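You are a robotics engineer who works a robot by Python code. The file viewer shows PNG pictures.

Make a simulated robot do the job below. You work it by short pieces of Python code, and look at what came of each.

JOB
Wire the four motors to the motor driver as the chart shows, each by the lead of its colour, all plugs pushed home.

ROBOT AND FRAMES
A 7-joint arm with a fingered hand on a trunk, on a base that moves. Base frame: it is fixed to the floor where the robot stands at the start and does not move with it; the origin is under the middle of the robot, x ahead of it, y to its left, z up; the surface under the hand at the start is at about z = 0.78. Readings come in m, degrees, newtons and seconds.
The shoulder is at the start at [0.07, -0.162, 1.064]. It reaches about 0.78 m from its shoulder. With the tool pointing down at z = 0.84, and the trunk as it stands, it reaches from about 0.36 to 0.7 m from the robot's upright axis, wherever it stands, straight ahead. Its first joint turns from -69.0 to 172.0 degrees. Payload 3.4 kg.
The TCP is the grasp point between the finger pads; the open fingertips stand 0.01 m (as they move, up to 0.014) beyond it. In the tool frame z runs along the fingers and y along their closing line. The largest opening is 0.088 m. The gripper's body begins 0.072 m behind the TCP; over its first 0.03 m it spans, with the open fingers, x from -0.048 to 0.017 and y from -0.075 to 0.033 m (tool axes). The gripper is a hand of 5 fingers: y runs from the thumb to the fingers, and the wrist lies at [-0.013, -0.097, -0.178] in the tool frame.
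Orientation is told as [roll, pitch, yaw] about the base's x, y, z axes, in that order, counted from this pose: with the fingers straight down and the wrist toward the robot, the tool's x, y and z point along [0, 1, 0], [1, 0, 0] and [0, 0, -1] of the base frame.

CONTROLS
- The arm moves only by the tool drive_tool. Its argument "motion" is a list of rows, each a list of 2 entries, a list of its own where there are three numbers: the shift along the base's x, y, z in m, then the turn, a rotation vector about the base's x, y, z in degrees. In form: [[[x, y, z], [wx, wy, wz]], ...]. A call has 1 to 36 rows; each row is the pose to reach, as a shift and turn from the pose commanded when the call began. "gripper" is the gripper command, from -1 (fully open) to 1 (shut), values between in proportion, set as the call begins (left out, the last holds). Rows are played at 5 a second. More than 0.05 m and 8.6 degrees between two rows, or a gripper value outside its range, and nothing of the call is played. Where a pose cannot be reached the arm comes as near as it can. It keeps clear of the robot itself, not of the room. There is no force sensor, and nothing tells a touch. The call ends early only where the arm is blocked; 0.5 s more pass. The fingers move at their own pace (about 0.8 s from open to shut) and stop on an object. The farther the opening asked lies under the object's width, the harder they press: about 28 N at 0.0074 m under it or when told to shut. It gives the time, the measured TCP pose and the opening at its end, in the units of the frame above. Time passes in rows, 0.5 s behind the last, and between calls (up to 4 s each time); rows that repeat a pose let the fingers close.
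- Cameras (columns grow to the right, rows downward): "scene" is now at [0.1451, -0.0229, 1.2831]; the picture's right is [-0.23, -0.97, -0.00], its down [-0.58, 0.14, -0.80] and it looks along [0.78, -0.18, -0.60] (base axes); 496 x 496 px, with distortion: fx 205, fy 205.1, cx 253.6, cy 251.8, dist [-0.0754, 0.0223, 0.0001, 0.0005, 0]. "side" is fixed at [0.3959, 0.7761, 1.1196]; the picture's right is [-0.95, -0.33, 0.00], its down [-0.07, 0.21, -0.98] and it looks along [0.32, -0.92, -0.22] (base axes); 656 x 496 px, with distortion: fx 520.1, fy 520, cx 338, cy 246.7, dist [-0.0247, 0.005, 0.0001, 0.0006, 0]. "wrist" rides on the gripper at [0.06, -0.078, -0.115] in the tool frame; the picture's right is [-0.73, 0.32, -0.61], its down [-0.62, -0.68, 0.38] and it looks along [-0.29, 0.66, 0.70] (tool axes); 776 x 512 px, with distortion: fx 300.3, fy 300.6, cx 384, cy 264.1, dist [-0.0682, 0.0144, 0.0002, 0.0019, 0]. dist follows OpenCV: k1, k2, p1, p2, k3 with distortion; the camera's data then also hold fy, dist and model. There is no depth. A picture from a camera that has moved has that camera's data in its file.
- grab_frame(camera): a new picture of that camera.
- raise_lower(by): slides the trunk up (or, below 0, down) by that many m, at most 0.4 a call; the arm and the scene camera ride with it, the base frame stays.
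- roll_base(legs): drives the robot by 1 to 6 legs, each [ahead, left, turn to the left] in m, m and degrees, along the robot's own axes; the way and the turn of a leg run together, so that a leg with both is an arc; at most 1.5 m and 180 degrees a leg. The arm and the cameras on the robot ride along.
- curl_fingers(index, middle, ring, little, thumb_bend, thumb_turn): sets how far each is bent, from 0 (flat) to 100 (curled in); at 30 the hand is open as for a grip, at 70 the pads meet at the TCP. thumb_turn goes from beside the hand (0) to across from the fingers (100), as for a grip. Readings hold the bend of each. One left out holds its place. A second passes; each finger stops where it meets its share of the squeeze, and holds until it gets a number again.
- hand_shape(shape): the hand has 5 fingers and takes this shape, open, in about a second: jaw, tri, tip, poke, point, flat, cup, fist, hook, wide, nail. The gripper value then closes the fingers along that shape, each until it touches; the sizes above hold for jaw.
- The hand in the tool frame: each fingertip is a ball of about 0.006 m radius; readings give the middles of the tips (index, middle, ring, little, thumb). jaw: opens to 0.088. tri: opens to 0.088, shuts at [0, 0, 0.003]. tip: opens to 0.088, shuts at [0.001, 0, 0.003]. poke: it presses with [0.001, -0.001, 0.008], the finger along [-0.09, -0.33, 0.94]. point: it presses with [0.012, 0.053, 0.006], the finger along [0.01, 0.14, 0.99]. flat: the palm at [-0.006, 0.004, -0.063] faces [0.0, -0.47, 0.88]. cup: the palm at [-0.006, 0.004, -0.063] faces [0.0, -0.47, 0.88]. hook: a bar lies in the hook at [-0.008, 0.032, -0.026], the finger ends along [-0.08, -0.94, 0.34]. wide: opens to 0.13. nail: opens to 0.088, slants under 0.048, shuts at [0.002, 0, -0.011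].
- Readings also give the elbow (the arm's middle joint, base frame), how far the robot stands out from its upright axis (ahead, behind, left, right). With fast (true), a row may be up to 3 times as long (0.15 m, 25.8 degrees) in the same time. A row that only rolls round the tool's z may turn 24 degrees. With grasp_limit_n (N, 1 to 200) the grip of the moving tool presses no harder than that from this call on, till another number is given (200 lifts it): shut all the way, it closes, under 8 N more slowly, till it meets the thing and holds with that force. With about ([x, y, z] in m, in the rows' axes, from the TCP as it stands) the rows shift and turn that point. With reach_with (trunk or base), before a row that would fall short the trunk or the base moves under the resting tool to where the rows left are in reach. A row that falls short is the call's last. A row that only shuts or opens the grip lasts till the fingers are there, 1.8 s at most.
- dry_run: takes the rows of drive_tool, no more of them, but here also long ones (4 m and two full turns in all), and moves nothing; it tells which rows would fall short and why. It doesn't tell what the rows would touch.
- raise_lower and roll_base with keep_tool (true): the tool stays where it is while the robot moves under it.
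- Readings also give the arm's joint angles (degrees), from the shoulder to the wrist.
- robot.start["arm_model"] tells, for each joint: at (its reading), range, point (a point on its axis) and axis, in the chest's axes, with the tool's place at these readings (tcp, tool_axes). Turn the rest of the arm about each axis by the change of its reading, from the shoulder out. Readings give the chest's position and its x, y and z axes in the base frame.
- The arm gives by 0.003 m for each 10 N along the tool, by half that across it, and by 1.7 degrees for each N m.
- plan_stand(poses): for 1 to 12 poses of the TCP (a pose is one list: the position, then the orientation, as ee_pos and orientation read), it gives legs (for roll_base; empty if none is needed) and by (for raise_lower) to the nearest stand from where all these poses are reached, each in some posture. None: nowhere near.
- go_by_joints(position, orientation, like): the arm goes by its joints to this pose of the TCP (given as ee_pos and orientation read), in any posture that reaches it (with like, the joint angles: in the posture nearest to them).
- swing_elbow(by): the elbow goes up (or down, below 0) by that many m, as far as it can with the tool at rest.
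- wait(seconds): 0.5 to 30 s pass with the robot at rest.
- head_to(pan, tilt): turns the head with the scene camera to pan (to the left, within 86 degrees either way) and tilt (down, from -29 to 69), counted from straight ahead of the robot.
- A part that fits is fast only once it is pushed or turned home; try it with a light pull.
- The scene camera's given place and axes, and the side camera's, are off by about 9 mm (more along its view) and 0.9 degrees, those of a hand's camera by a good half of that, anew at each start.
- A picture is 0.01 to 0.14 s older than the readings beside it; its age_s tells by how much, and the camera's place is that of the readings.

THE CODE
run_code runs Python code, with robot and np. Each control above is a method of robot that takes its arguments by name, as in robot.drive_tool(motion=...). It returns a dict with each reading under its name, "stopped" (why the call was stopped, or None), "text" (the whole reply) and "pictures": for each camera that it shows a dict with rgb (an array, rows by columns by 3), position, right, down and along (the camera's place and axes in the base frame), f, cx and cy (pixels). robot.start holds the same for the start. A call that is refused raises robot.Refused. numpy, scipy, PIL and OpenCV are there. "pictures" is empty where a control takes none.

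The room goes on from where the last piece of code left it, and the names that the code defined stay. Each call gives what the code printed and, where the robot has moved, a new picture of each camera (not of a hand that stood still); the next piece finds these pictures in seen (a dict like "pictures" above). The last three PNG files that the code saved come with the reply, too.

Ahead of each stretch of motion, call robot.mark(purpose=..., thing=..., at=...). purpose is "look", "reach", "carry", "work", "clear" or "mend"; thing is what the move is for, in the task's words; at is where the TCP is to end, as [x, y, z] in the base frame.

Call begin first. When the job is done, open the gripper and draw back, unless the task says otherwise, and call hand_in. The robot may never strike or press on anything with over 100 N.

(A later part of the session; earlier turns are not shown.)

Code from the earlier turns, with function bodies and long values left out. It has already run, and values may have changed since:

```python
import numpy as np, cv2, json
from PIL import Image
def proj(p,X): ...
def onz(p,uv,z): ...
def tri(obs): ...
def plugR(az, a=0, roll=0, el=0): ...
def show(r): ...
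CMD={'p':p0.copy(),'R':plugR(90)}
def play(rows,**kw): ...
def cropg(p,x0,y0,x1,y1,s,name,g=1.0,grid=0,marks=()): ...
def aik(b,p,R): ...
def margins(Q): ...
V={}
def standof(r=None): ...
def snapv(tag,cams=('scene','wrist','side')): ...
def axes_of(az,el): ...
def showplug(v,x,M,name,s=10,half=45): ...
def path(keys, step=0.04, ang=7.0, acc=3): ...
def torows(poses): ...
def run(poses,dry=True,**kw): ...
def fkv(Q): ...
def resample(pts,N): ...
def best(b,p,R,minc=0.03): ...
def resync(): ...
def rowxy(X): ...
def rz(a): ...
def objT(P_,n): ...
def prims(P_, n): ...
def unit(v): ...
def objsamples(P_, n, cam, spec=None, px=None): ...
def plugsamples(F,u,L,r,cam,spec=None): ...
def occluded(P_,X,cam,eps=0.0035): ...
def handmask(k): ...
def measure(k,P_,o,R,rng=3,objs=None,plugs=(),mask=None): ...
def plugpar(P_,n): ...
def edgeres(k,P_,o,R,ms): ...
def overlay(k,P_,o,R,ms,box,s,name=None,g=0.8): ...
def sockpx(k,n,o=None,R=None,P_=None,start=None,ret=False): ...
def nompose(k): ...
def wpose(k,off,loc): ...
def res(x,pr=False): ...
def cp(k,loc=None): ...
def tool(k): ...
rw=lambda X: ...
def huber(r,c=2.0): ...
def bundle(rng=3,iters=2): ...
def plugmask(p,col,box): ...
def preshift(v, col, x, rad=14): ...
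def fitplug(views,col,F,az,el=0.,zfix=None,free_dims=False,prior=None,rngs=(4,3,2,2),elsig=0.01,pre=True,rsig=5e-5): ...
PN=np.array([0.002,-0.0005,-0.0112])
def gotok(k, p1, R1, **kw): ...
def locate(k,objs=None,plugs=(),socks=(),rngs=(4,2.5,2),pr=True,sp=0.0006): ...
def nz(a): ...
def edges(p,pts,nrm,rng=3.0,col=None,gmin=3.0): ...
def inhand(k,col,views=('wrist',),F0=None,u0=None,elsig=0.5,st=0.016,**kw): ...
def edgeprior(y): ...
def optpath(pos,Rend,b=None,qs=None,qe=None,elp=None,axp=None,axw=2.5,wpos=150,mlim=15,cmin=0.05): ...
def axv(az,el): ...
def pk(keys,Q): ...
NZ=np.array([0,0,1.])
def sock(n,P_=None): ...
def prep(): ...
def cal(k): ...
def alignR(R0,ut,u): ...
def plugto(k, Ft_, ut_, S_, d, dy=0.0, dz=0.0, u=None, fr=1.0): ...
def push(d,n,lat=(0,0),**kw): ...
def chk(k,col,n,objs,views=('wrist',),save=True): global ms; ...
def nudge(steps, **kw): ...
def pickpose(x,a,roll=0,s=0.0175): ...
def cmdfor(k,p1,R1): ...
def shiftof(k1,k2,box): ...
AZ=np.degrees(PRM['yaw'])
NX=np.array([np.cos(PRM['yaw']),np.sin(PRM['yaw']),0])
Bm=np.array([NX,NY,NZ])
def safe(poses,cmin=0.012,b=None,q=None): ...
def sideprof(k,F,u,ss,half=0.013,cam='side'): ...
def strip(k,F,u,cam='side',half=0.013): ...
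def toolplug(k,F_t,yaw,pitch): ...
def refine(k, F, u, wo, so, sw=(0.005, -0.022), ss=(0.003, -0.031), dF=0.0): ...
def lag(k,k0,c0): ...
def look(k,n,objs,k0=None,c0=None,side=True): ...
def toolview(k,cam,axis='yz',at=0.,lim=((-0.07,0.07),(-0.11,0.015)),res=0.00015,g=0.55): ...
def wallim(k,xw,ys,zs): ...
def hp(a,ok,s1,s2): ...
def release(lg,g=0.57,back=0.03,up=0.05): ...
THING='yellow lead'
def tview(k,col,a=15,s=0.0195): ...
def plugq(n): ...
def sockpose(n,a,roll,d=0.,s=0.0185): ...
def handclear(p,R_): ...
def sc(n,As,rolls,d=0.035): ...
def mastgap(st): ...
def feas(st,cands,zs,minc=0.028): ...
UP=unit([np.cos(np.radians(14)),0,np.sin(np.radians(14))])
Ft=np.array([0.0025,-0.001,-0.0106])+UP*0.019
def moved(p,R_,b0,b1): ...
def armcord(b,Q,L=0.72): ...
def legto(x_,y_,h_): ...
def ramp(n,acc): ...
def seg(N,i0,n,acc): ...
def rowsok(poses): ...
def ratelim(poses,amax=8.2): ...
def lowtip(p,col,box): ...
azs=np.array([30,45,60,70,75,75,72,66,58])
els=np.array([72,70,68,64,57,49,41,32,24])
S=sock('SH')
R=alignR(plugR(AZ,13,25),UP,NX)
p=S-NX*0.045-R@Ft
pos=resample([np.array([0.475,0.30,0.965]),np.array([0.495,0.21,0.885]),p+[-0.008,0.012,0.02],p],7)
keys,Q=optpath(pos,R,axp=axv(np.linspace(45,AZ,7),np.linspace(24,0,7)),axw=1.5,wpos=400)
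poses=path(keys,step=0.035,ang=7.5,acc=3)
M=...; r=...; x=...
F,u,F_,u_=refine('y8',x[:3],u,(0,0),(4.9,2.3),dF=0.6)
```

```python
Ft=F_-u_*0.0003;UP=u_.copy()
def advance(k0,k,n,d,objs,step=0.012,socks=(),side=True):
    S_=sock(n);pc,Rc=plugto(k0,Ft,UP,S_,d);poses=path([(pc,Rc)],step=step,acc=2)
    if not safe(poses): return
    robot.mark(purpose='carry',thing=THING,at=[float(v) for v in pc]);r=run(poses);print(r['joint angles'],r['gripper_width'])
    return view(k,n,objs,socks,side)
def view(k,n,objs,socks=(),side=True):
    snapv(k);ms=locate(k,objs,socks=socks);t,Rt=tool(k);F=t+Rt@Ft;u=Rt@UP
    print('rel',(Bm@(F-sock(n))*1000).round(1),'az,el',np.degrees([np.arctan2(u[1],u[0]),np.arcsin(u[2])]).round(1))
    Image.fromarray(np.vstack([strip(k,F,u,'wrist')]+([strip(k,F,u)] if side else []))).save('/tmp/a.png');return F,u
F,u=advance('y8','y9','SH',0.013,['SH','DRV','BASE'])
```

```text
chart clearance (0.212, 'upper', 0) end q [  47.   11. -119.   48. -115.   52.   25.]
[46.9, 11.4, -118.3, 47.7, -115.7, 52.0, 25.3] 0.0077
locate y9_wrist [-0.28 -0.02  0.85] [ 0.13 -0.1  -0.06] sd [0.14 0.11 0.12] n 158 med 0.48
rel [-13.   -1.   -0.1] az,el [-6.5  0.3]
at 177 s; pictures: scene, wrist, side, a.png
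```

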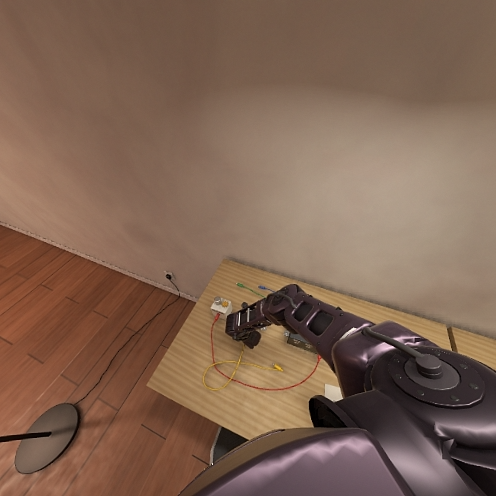

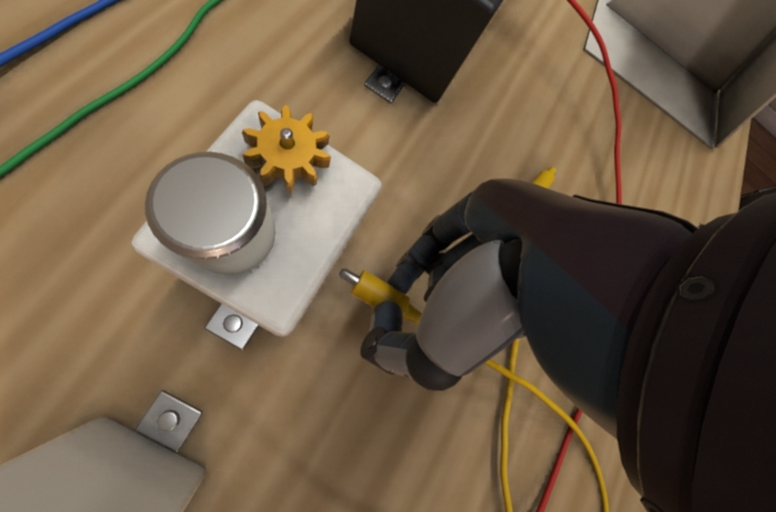

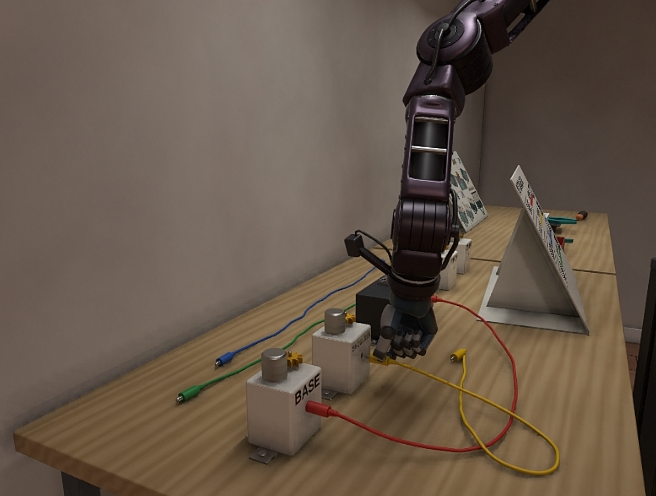

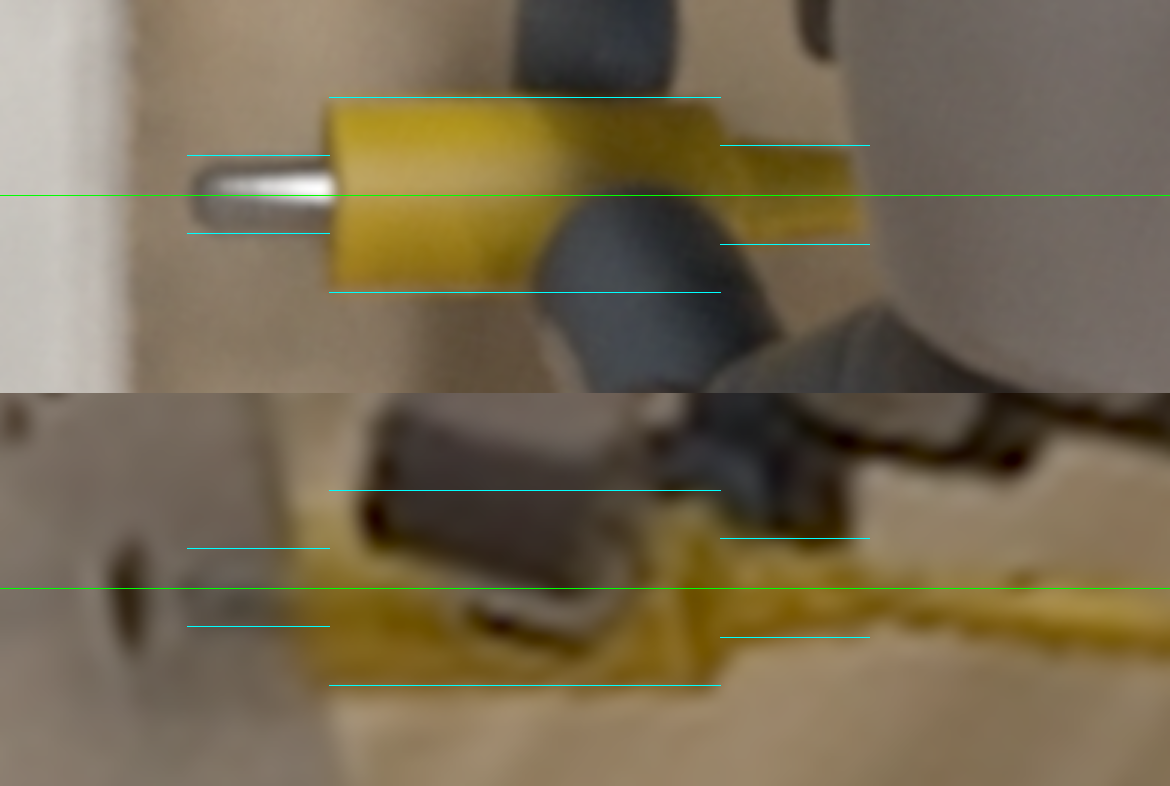

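```python
poses=[plugto('y9',Ft,UP,S,d,dy=0.0002,dz=0.0002) for d in (0.0115,0.009,0.007,0.0055)]
robot.mark(purpose='work',thing=THING,at=[float(v) for v in plugto('y9',Ft,UP,S,0)[0]])
c0=CMD['p'].copy();r=run(poses)
look('y10','SH',['SH','DRV','BASE'],'y9',c0)
```

```text
locate y10_wrist [ 0.15  0.19 -0.04] [ 0.12 -0.09 -0.08] sd [0.13 0.11 0.12] n 193 med 0.55
rigid front rel [-6.2  0.8  0.7] tips [[0.0031, 0.0098, -0.0098], [0.0028, -0.0113, -0.0119]] 0.0073
lag [ 0.7 -0.6 -0.6]
at 178 s; pictures: scene, wrist, side, a.png
```

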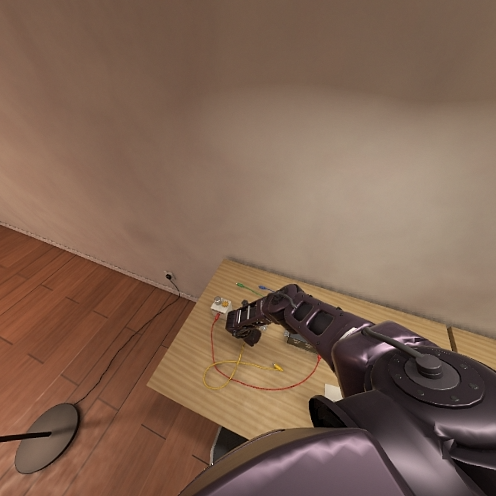

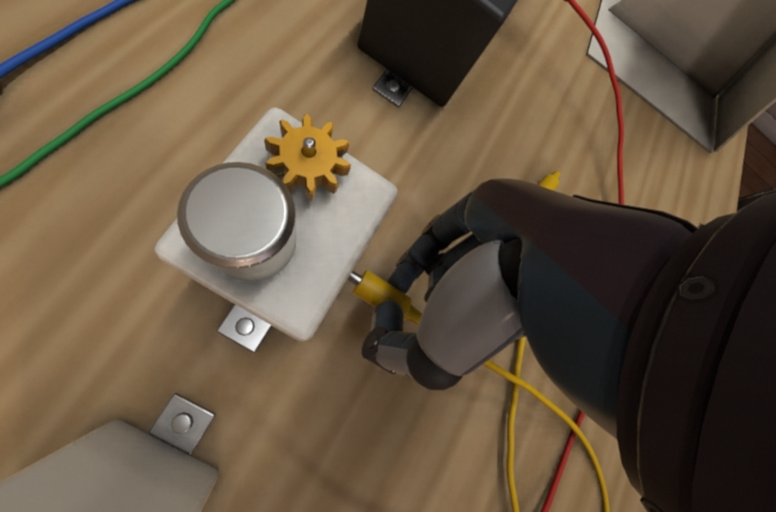

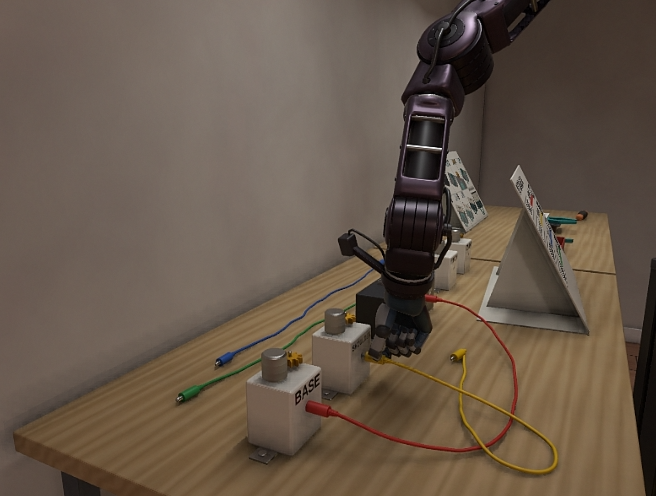

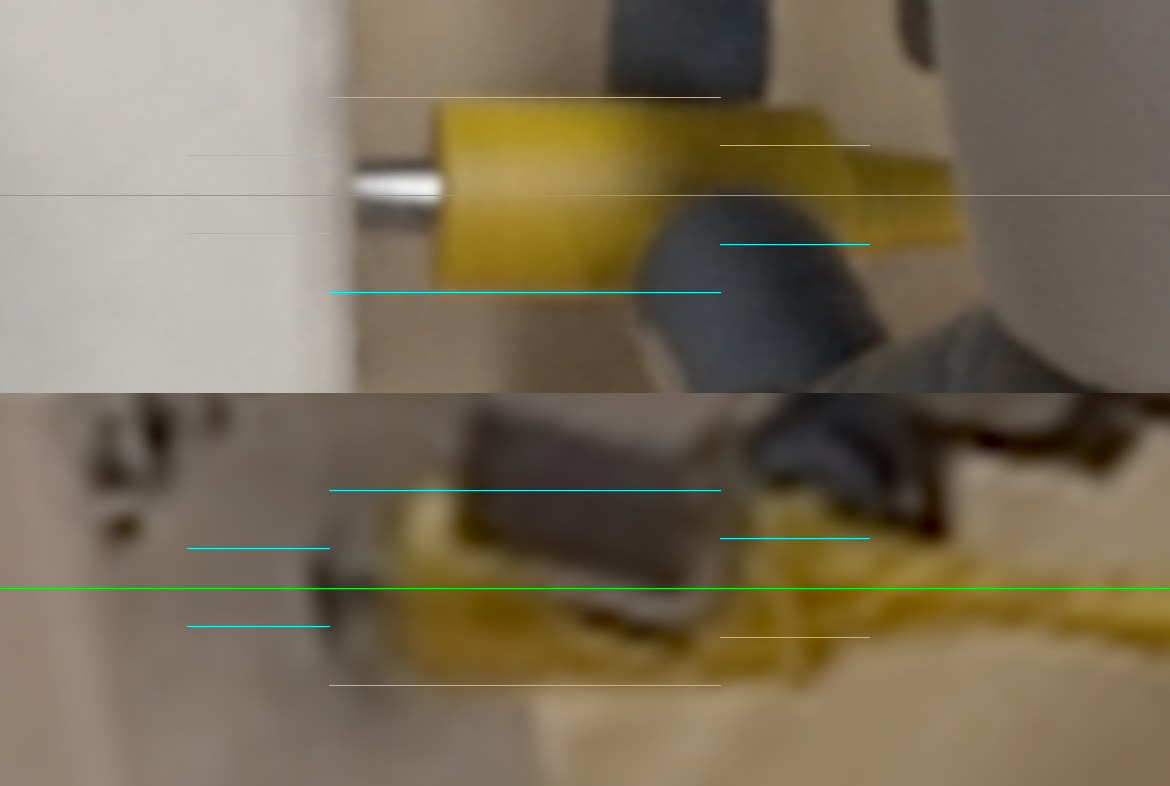

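```python
c0=CMD['p'].copy()
r=nudge([(1,0.2,-0.1,0,0),(3.3,0.7,-0.2,-0.7,0),(5.8,1.2,-0.3,-1.4,0),(8,1.4,-0.3,-2,0),(10.2,1.4,-0.3,-2,0),(12.4,1.5,-0.3,-2,0)],grasp_limit_n=20)
look('y11','SH',['SH','DRV','BASE'],'y10',c0)
```

```text
locate y11_wrist [ 0.63  0.09 -0.44] [ 0.13 -0.08  0.06] sd [0.12 0.11 0.11] n 194 med 0.58
rigid front rel [2.7 0.8 0.2] tips [[0.0031, 0.0098, -0.0098], [0.0011, -0.0099, -0.0117]] 0.0061
lag [3.4 0.9 0.3]
at 180 s; pictures: scene, wrist, side, a.png
```

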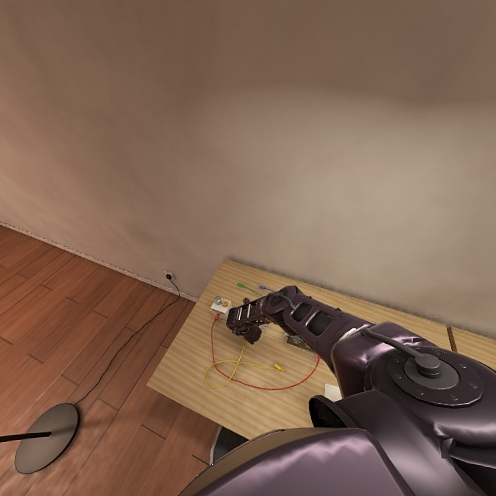

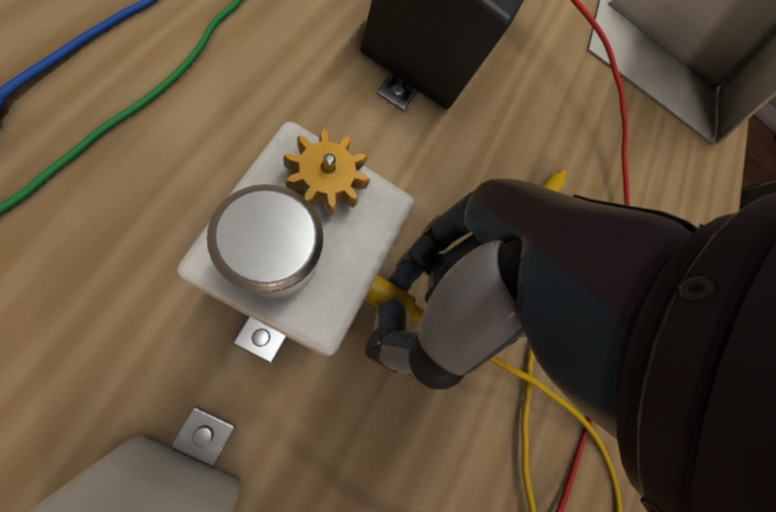

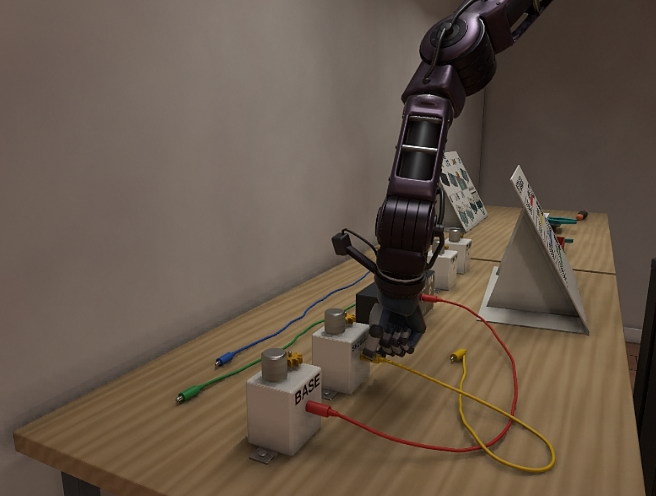

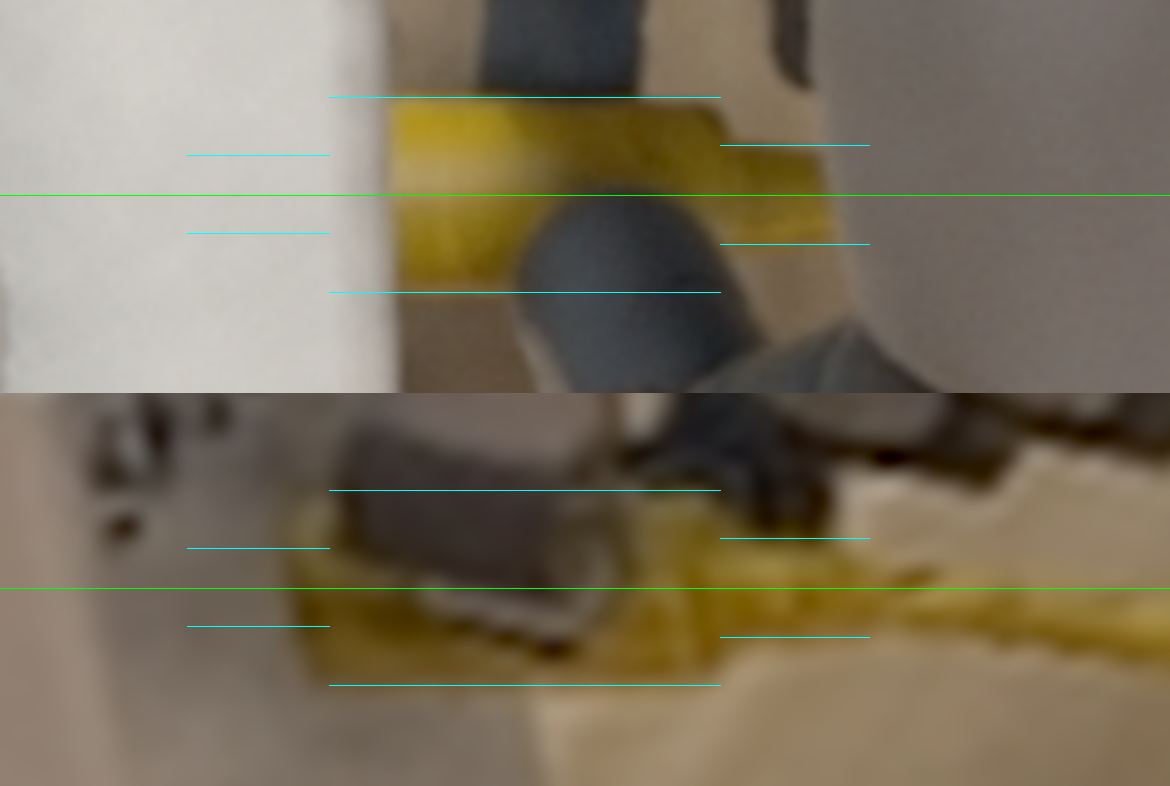

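```python
c0=CMD['p'].copy()
r=nudge([(2.6,0.6,0,0,0)])
look('y12','SH',['SH','DRV','BASE'],'y11',c0)
Image.fromarray(np.vstack([strip(k,S,NX,c) for c in ('wrist','side') for k in ('y11','y12')])[:,:1000]).save('/tmp/a.png')
def onplane(k,uv,z): return onz(cal(k),uv,z)
print(onplane('y8_wrist',(500.5,170),0.7865),onplane('y8_wrist',(519,149),0.7865),onplane('y8_wrist',(524,142),0.7865),onplane('y8_wrist',(515,178),0.7815))
print(tri([(cal('y8_wrist'),(500.5,170)),(cal('y7_side'),(457.5,358.3))]),[onplane('y7_side',uv,0.7815).round(3) for uv in ((465,356),(470,364),(476,371),(478,379),(482,393))])
```

```text
locate y12_wrist [ 0.58  0.09 -0.39] [ 0.13 -0.09  0.03] sd [0.12 0.11 0.11] n 193 med 0.57
rigid front rel [3.1 1.  0.1] tips [[0.0031, 0.0098, -0.0098], [0.0011, -0.0091, -0.0125]] 0.0062
lag [2.2 0.4 0.1]
[0.4709 0.0186 0.7865] [ 0.4615 -0.0074  0.7865] [ 0.4592 -0.0161  0.7865] [0.4553 0.0142 0.7815]
(array([0.4676, 0.0142, 0.7832]), [0.0018, 0.0018]) [array([ 0.457, -0.005,  0.782]), array([0.447, 0.021, 0.782]), array([0.436, 0.042, 0.782]), array([0.431, 0.067, 0.782]), array([0.423, 0.107, 0.782])]
at 180 s; pictures: scene, wrist, side, a.png
```

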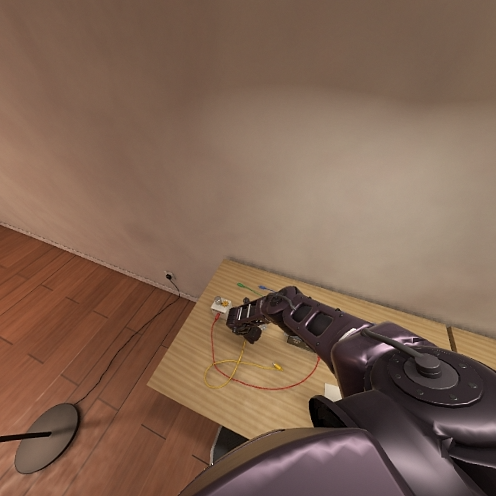

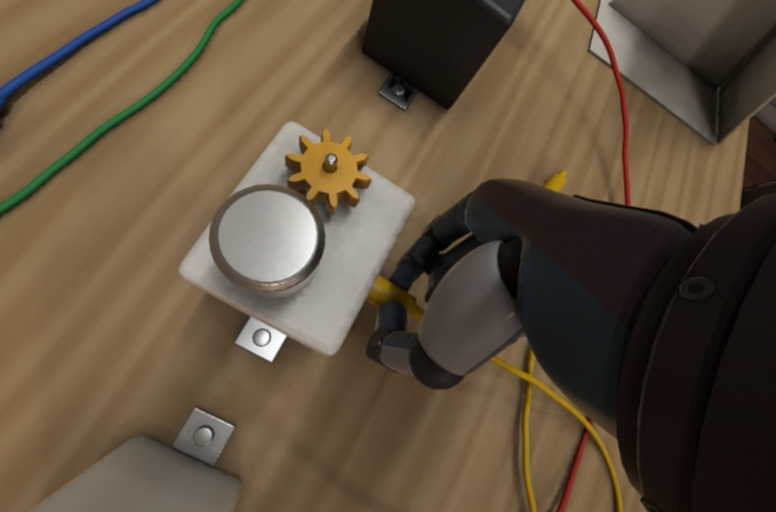

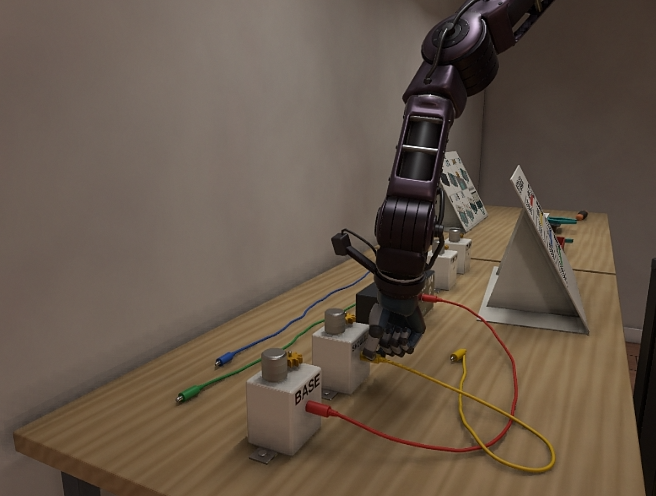

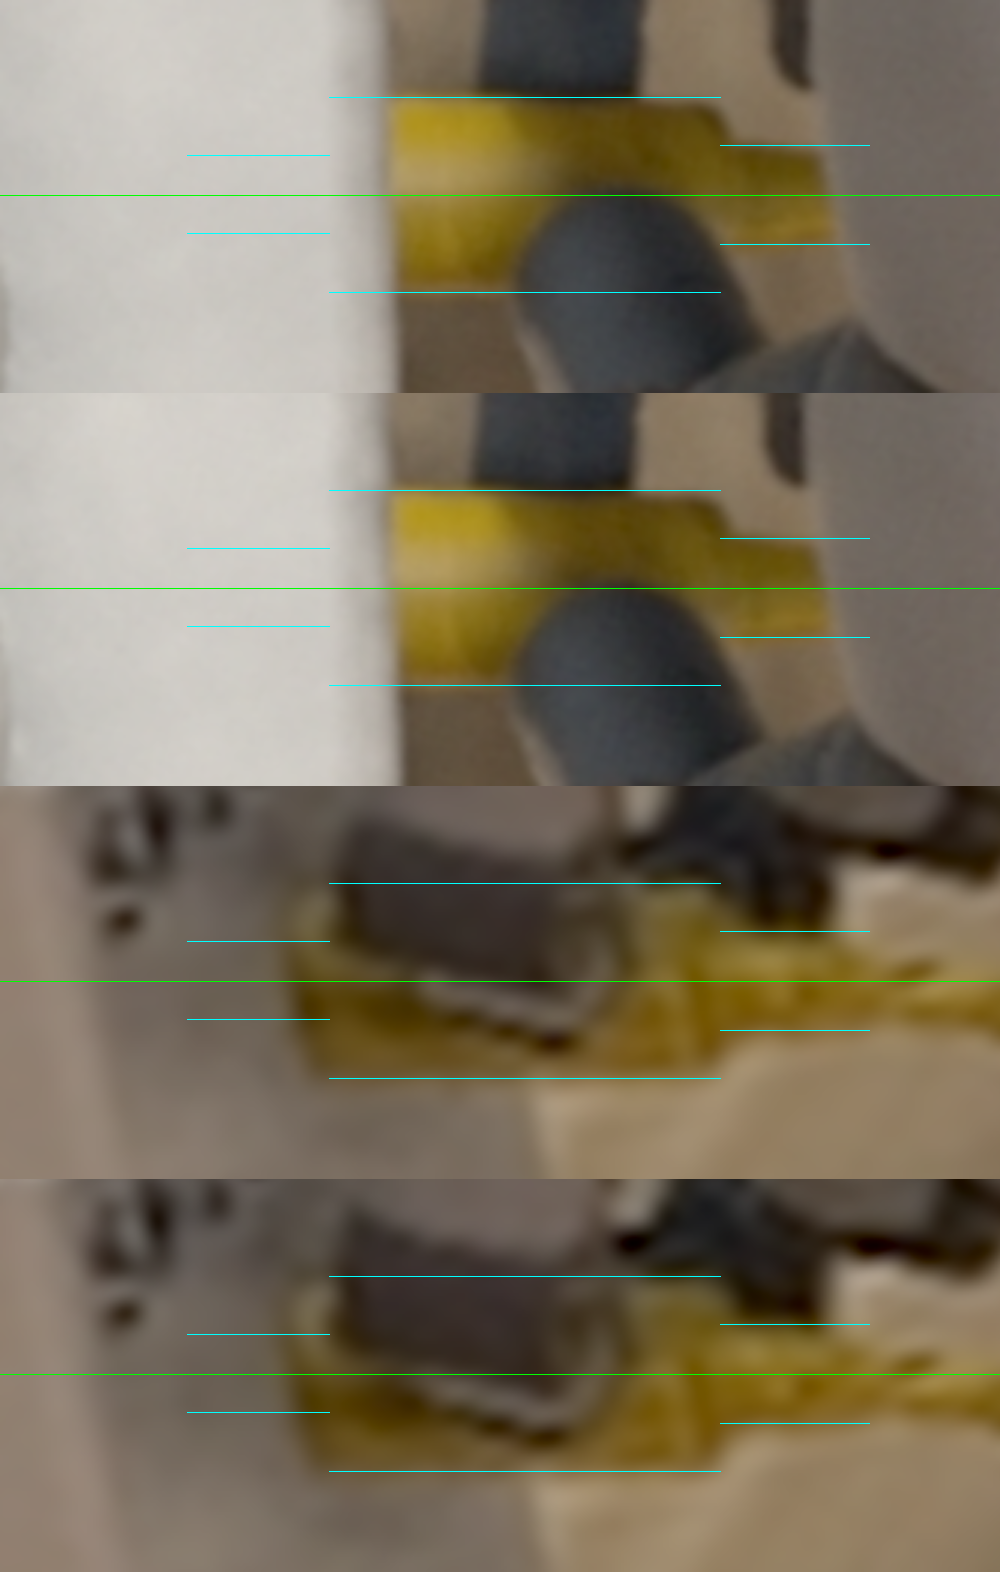

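```python
x,M,rm=fitplug(['y8_wrist','y7_side'],'yellow',np.array([0.470,0.017,0.7865]),np.radians(70),elsig=0.5,pre=False);print(x[:3],np.degrees(x[3:5]),rm)
a=showplug('y8_wrist',x,M[0],None,s=8,half=35);b_=showplug('y7_side',x,M[1],None,s=16,half=15)
Image.fromarray(a).save('/tmp/a.png');Image.fromarray(b_).save('/tmp/b.png')
XP=np.r_[x[:2],0.7865,x[3]]
for a_ in (0,6,12):
    bb=best(standof(),*pickpose(XP,a_,0,0.015));print(a_,None if bb is None else (bb[0],bb[1].round(0)))
for a_ in (0,6,12):
  for ro in (0,8,15,25):
    bb=best(standof(),*sockpose('M1',a_,ro,0.035));print('M1',a_,ro,None if bb is None else (round(bb[0]),bb[1].round(0)))
```

```text
[0.4691 0.0165 0.7787] [ 69.9417 -20.5473] [0.34, 0.16]
0 (np.float64(7.846727654009101), array([  37.,   15., -139.,   66., -156.,   68.,   -3.]))
6 (np.float64(3.148508233296127), array([  37.,   14., -143.,   66., -161.,   68.,    7.]))
12 None
M1 0 0 (19, array([  46.,   24., -128.,   61., -102.,   62.,   14.]))
M1 0 8 (23, array([  44.,   31., -121.,   69., -114.,   58.,   18.]))
M1 0 15 (27, array([  42.,   36., -117.,   75., -122.,   54.,   20.]))
M1 0 25 (32, array([  38.,   42., -113.,   79., -132.,   45.,   24.]))
M1 6 0 (17, array([  45.,   24., -128.,   63., -109.,   64.,   23.]))
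M1 6 8 (22, array([  45.,   29., -125.,   71., -118.,   59.,   28.]))
M1 6 15 (25, array([  43.,   34., -122.,   76., -127.,   55.,   32.]))
M1 6 25 (25, array([  40.,   40., -118.,   81., -139.,   47.,   38.]))
M1 12 0 (16, array([  45.,   21., -131.,   64., -112.,   65.,   32.]))
M1 12 8 (19, array([  43.,   28., -125.,   72., -124.,   62.,   37.]))
M1 12 15 (22, array([  42.,   33., -121.,   77., -133.,   59.,   41.]))
M1 12 25 (20, array([  43.,   36., -127.,   82., -144.,   49.,   53.]))
at 180 s; pictures: a.png, b.png
```

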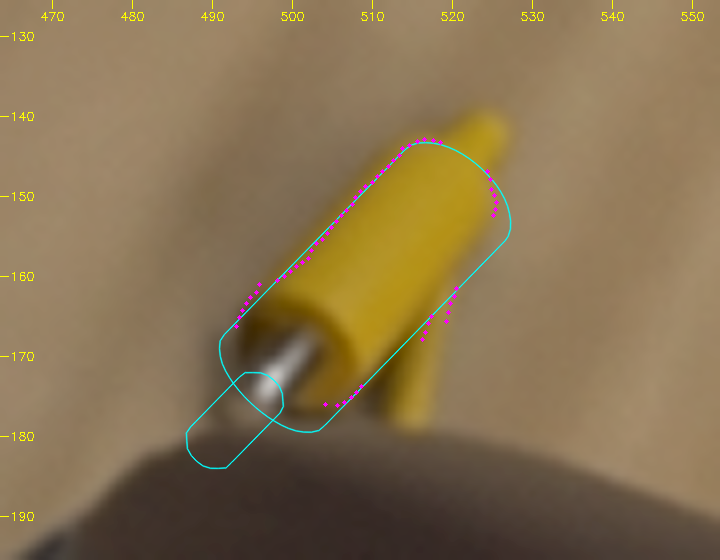

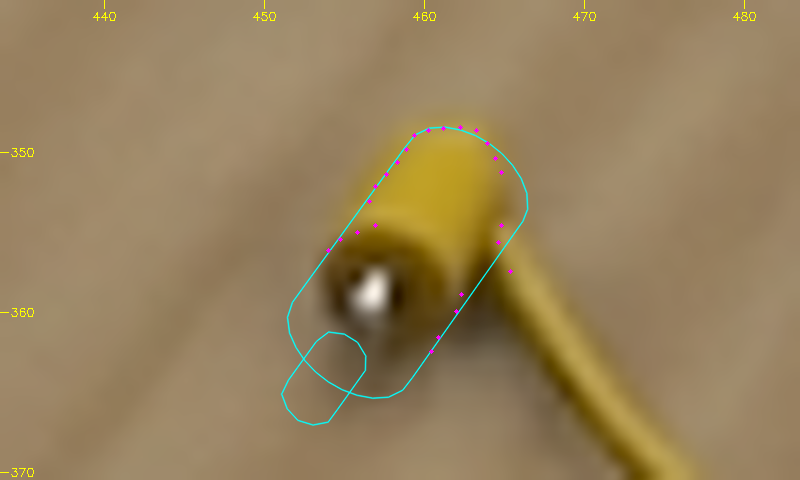

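```python
a=cropg(V['y8_side'],440,340,485,385,16,None,0.7,5);b_=cropg(V['y12_side'],440,340,485,385,16,None,0.7,5)
Image.fromarray(np.hstack([a,b_])).save('/tmp/a.png')
a=cropg(V['y7_scene'],255,350,300,385,16,None,0.7,5);b_=cropg(V['y12_scene'],255,350,300,385,16,None,0.7,5)
Image.fromarray(np.hstack([a,b_])).save('/tmp/b.png')
```

```text
at 180 s; pictures: a.png, b.png
```

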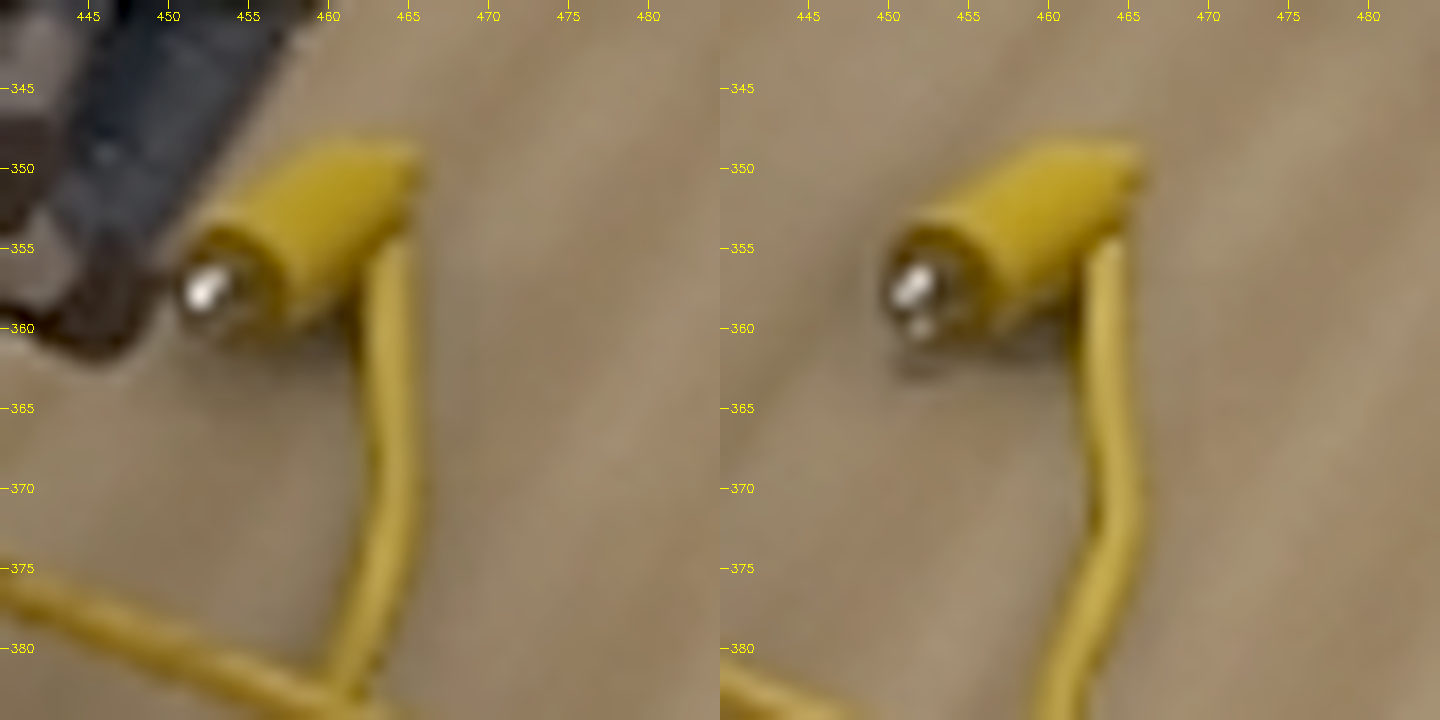

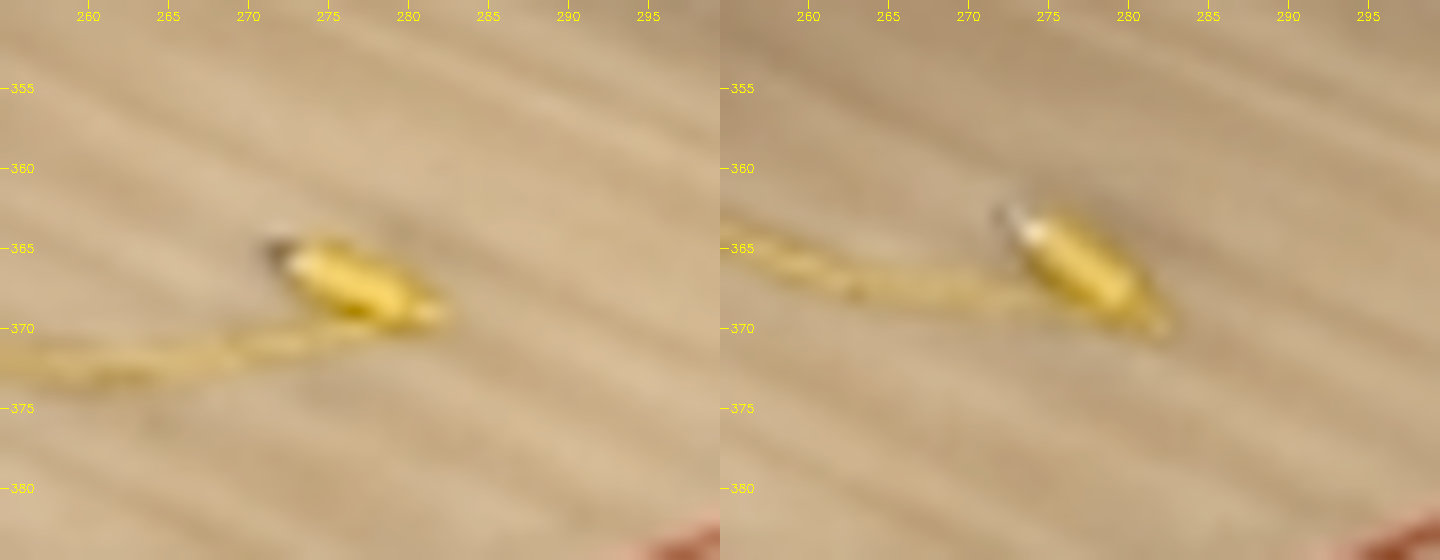

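```python
s12=cal('y12_side');Fy=onz(s12,(453.4,357.3),0.7865);By=onz(s12,(464.5,350),0.7865);azy=np.arctan2(*(Fy-By)[[1,0]]);print(Fy,By,np.degrees(azy),np.linalg.norm(Fy-By))
print(tri([(cal('y8_wrist'),(500.5,169.8)),(cal('y8_side'),(454,357.3))]),tri([(cal('y8_wrist'),(524,142.5)),(cal('y8_side'),(464.5,350))]))
XP=np.r_[Fy,np.radians(62)]
for a_ in (0,5,10):
    bb=best(standof(),*pickpose(XP,a_,0,0.019));print(a_,None if bb is None else (bb[0],bb[1].round(0)))
```

```text
[0.4722 0.0169 0.7865] [ 0.4591 -0.0169  0.7865] 68.79927330022467 0.03620297654534954
(array([0.4712, 0.0192, 0.7875]), [0.0002, 0.0002]) (array([ 0.4591, -0.0153,  0.787 ]), [0.0002, 0.0002])
0 (np.float64(11.753666557352915), array([  36.,   15., -134.,   64., -152.,   69.,   -2.]))
5 (np.float64(8.40314629876326), array([  36.,   15., -139.,   65., -156.,   69.,    6.]))
10 (np.float64(4.402293493274186), array([  36.,   14., -143.,   65., -159.,   69.,   15.]))
at 180 s; pictures: none, as the robot has not moved
```

```python
XP=np.r_[0.4715,0.018,0.7865,np.radians(69)];b=standof()
def pick2(x,azh,a,roll,s):
    R_=plugR(azh,a,roll);u_=axes_of(x[3],0)[0];return x[:3]-u_*s-R_@PN,R_
for cz in (1.445,1.38,1.3,1.22):
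    print(cz,[(azh,a_,ro,(lambda bb:None if bb is None else round(bb[0]))(best((*b[:3],cz),*pick2(XP,azh,a_,ro,0.019)))) for azh in (62,) for a_ in (5,10) for ro in (-5,0,5)])
Q_,E_=aik(b,*pick2(XP,62,8,0,0.019));i_=np.argsort(-margins(Q_))[:400:12];print(np.c_[Q_[i_],margins(Q_)[i_],E_[i_]].round(2)[:10])
```

```text
1.445 [(62, 5, -5, 8), (62, 5, 0, 8), (62, 5, 5, 8), (62, 10, -5, 5), (62, 10, 0, 4), (62, 10, 5, 4)]
1.38 [(62, 5, -5, None), (62, 5, 0, 2), (62, 5, 5, 5), (62, 10, -5, None), (62, 10, 0, 1), (62, 10, 5, 2)]
1.3 [(62, 5, -5, None), (62, 5, 0, None), (62, 5, 5, None), (62, 10, -5, None), (62, 10, 0, None), (62, 10, 5, None)]
1.22 [(62, 5, -5, None), (62, 5, 0, None), (62, 5, 5, None), (62, 10, -5, None), (62, 10, 0, None), (62, 10, 5, None)]
[[ -14.53    5.61  -20.62   65.3   -48.68  -53.05  123.65   27.95    0.28   -0.15    1.14]
 [ -16.11   -0.13  -10.12   65.3   -54.88  -47.58  118.05   22.87    0.25   -0.13    1.14]
 [  -6.76   17.12  -46.59   65.3   -33.31  -63.72  137.96   17.28    0.34   -0.16    1.14]
 [   0.1    21.7   -62.78   65.3   -23.9   -68.17  146.88   12.83    0.37   -0.16    1.15]
 [  12.59   24.64  -88.62   65.3    -9.1   -72.13  161.03    8.87    0.42   -0.13    1.16]
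 [  19.1    24.11 -101.73   65.3    -1.52  -72.78  168.3     3.7     0.44   -0.12    1.17]
 [  32.34   17.96 -130.94   65.3  -163.9    70.71    5.19    0.1     0.46   -0.06    1.18]]
at 180 s; pictures: none, as the robot has not moved
```

```python
def unload(lg):
    robot.mark(purpose='clear',thing=THING,at=[float(v) for v in CMD['p']-NX*0.02+NZ*0.04])
    lg=np.array(lg,float);return nudge([tuple(-lg*f)+(0,0) for f in (0.5,1.0)])
def outposes(back=0.015,up=0.035):
    pa,Ra=CMD['p'].copy(),CMD['R'].copy();upv=-Ra[:,2]
    return [(pa,Ra),(pa+upv*0.008-NX*0.002,Ra),(pa+upv*up*0.6-NX*back*0.4,Ra)]
def after(poses,fn):
    sv=dict(CMD);CMD['p'],CMD['R']=poses[-1]
    try: return fn()
    finally: CMD.update(sv)
unload((6.2,1.0,0))
out=outposes();pl,Rl=pick2(XP,60,7,0,0.001);ph=pl+NZ*0.03
def plan():
    pos=resample([CMD['p']+[-0.02,-0.015,0.03],np.array([0.505,0.07,0.87]),ph+[0.005,0.006,0.025],ph],6)
    keys,Q=optpath(pos,Rl,wpos=400,mlim=8);pk(keys,Q);return path(keys,step=0.035,ang=7.5,acc=2)
poses=out+after(out,plan);print(len(poses),rowsok(poses));t_=robot.dry_run(motion=torows(poses))['text'];print(t_)
if t_.startswith('every') and safe(poses):
    r=play(torows(out),gripper=0.57)
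    robot.mark(purpose='reach',thing=THING,at=[float(v) for v in pick2(XP,60,7,0,0.019)[0]])
    r=run(poses[3:],dry=False);show(r);snapv('y13');ms=locate('y13',['SH','DRV'])
    cropg(V['y13_wrist'],280,230,460,400,5,'/tmp/a.png',0.8,20,[proj(cal('y13_wrist'),XP[:3])]);cropg(V['y13_side'],420,310,500,390,12,'/tmp/b.png',0.7,10)
```

```text
[0.539 0.128 0.861] [  54.   15. -120.   62. -112.   66.   20.] az,el [ 1. -4.]
[0.522 0.104 0.869] [  55.   18. -124.   72. -117.   70.   18.] az,el [13. -5.]
[0.507 0.073 0.87 ] [  55.   19. -128.   80. -123.   72.   16.] az,el [23. -7.]
[0.491 0.046 0.859] [  53.   20. -132.   83. -130.   73.   14.] az,el [34. -8.]
[0.478 0.025 0.835] [  48.   19. -136.   82. -141.   74.   12.] az,el [47. -8.]
[0.471 0.016 0.805] [  42.   16. -140.   75. -154.   74.   10.] az,el [61. -5.]
15 (np.float64(0.021117244958864315), np.float64(7.195058384748142))
every row is in reach
fingertips at the last pose, as now bent (base frame): [[0.481, 0.012, 0.816], [0.464, 0.005, 0.854], [0.455, -0.007, 0.858], [0.449, -0.015, 0.862], [0.464, 0.02, 0.818]]
chart clearance (0.142, 'fore', 14) end q [  44.   12. -146.   75. -150.   72.   15.]
stopped None
time_s 185.3
ee_pos [0.4716, 0.015, 0.8066]
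orientation [6.8, 0.0, -29.9]
gripper_width 0.019
bend [71.0, 93.0, 95.0, 96.0, 50.0, 100.0]
fingertips [[0.0023, 0.0153, -0.0103], [-0.0069, -0.0032, -0.0396], [-0.0206, -0.0068, -0.0459], [-0.031, -0.0072, -0.0516], [0.0021, -0.0158, -0.0111]]
joint angles [44.8, 11.9, -147.6, 75.1, -148.7, 71.3, 15.1]
elbow [0.4862, -0.0092, 1.2135]
robot x, y, heading [0.1446, -0.0202, 40.1]
chest position [0.1488, -0.0195, 1.4466]
locate y13_wrist [-1.07  0.36 -0.43] [-0.09  0.07  0.04] sd [0.18 0.25 0.23] n 127 med 0.42
at 185 s; pictures: scene, wrist, side, a.png, b.png
```

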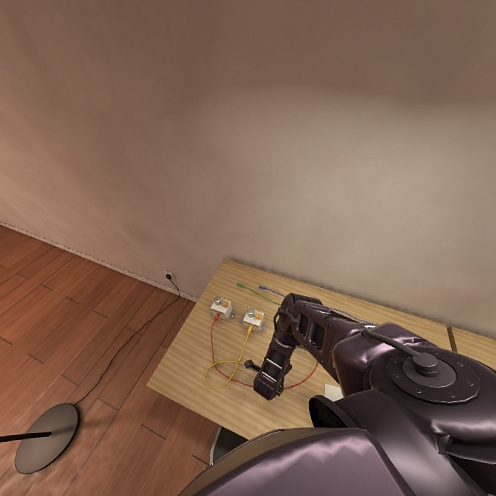

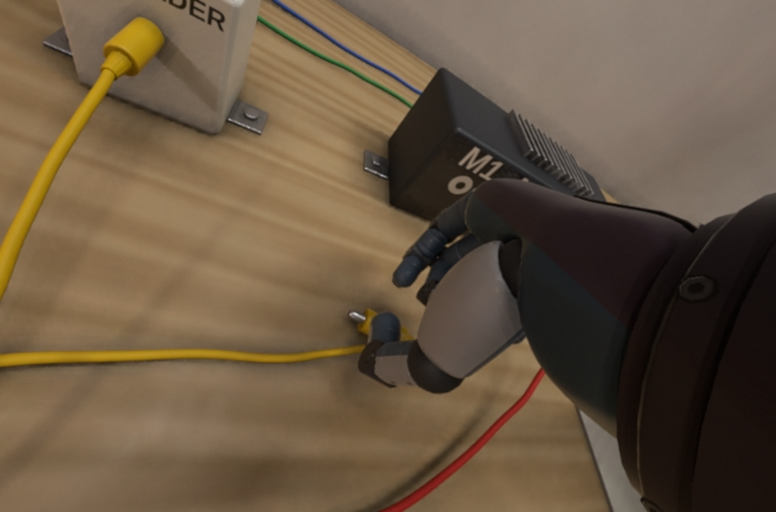

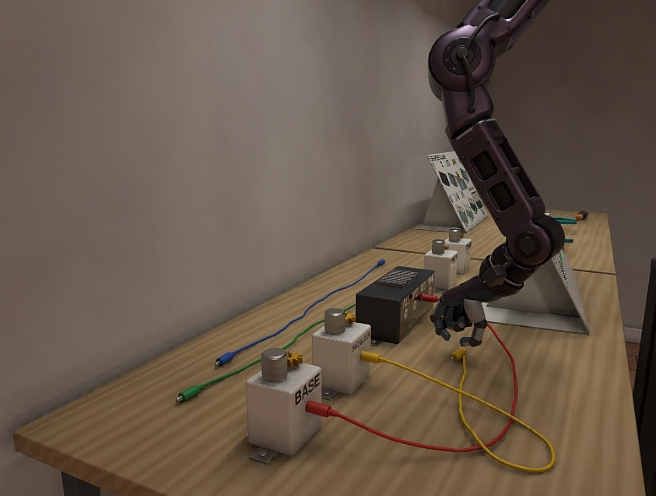

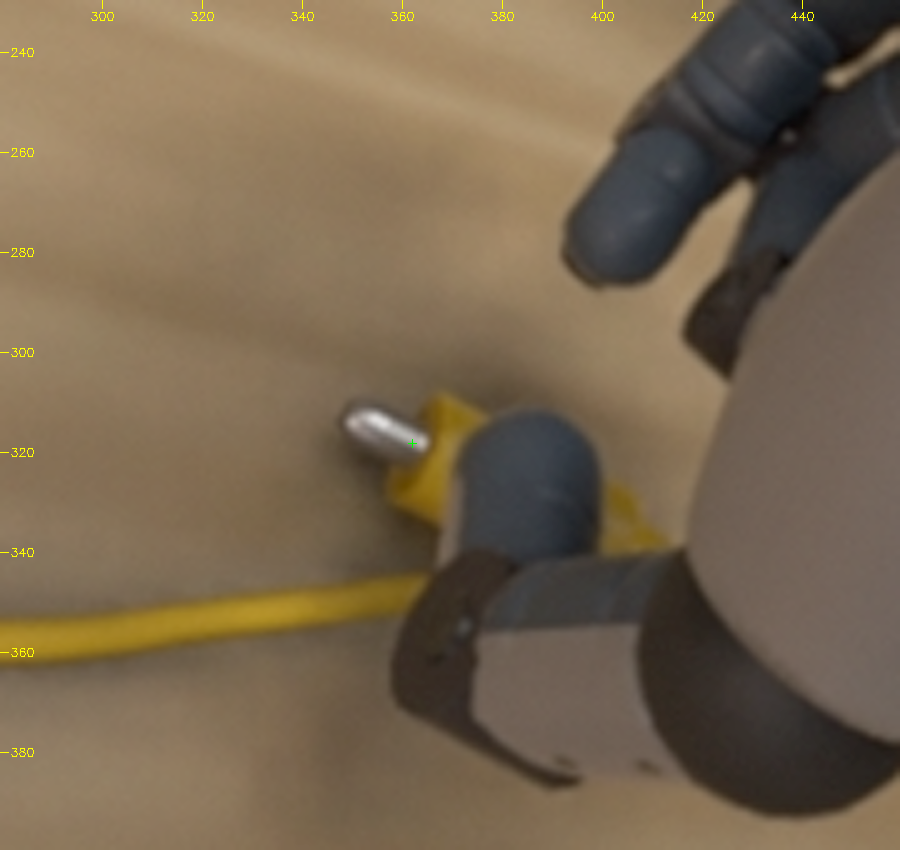

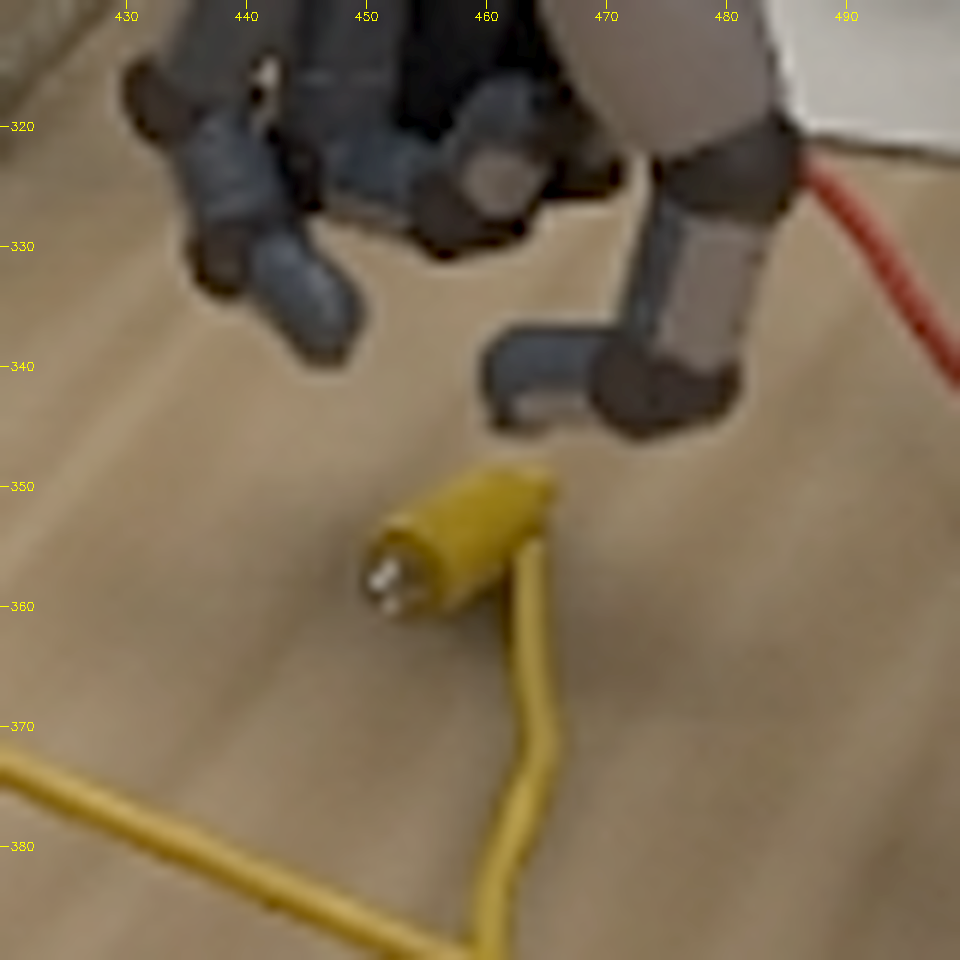

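```python
w=cal('y13_wrist');Fy=onz(w,(363.5,318.3),0.7865);Ty=onz(w,(348.5,312.5),0.7865);By=onz(w,(412,341),0.7865);print(Fy,np.degrees(np.arctan2(*(Ty-Fy)[[1,0]])),np.degrees(np.arctan2(*(Fy-By)[[1,0]])),np.linalg.norm(Fy-By))
u=unit(Fy-By);n_=np.cross(NZ,u)
for uv in ((365,347.5),(345,349.5),(330,352),(285,357)):
    for z_ in (0.7818,0.784): X=onz(w,uv,z_);print(uv,z_,round((Fy-X)@u*1000,1),round((X-Fy)@n_*1000,1))
s13=cal('y13_side')
for uv in ((463.2,357),(463.6,364),(464.5,371)):
    for z_ in (0.7818,0.784): X=onz(s13,uv,z_);print(uv,z_,round((Fy-X)@u*1000,1),round((X-Fy)@n_*1000,1))
Image.fromarray(strip('y13',sock('SH'),NX,'side')).save('/tmp/a.png')
```

```text
[0.4716 0.017  0.7865] 74.01948033258749 69.6870521130448 0.03285555093512768
(365, 347.5) 0.7818 7.1 13.1
(365, 347.5) 0.784 6.1 14.1
(345, 349.5) 0.7818 -3.6 18.5
(345, 349.5) 0.784 -4.4 19.4
(330, 352) 0.7818 -10.9 22.8
(330, 352) 0.784 -11.6 23.6
(285, 357) 0.7818 -30.9 33.3
(285, 357) 0.784 -31.3 33.9
(463.2, 357) 0.7818 20.3 5.8
(463.2, 357) 0.784 15.8 7.9
(463.6, 364) 0.7818 -2.2 17.7
(463.6, 364) 0.784 -6.6 19.8
(464.5, 371) 0.7818 -23.0 29.5
(464.5, 371) 0.784 -27.3 31.5
at 185 s; pictures: a.png
```

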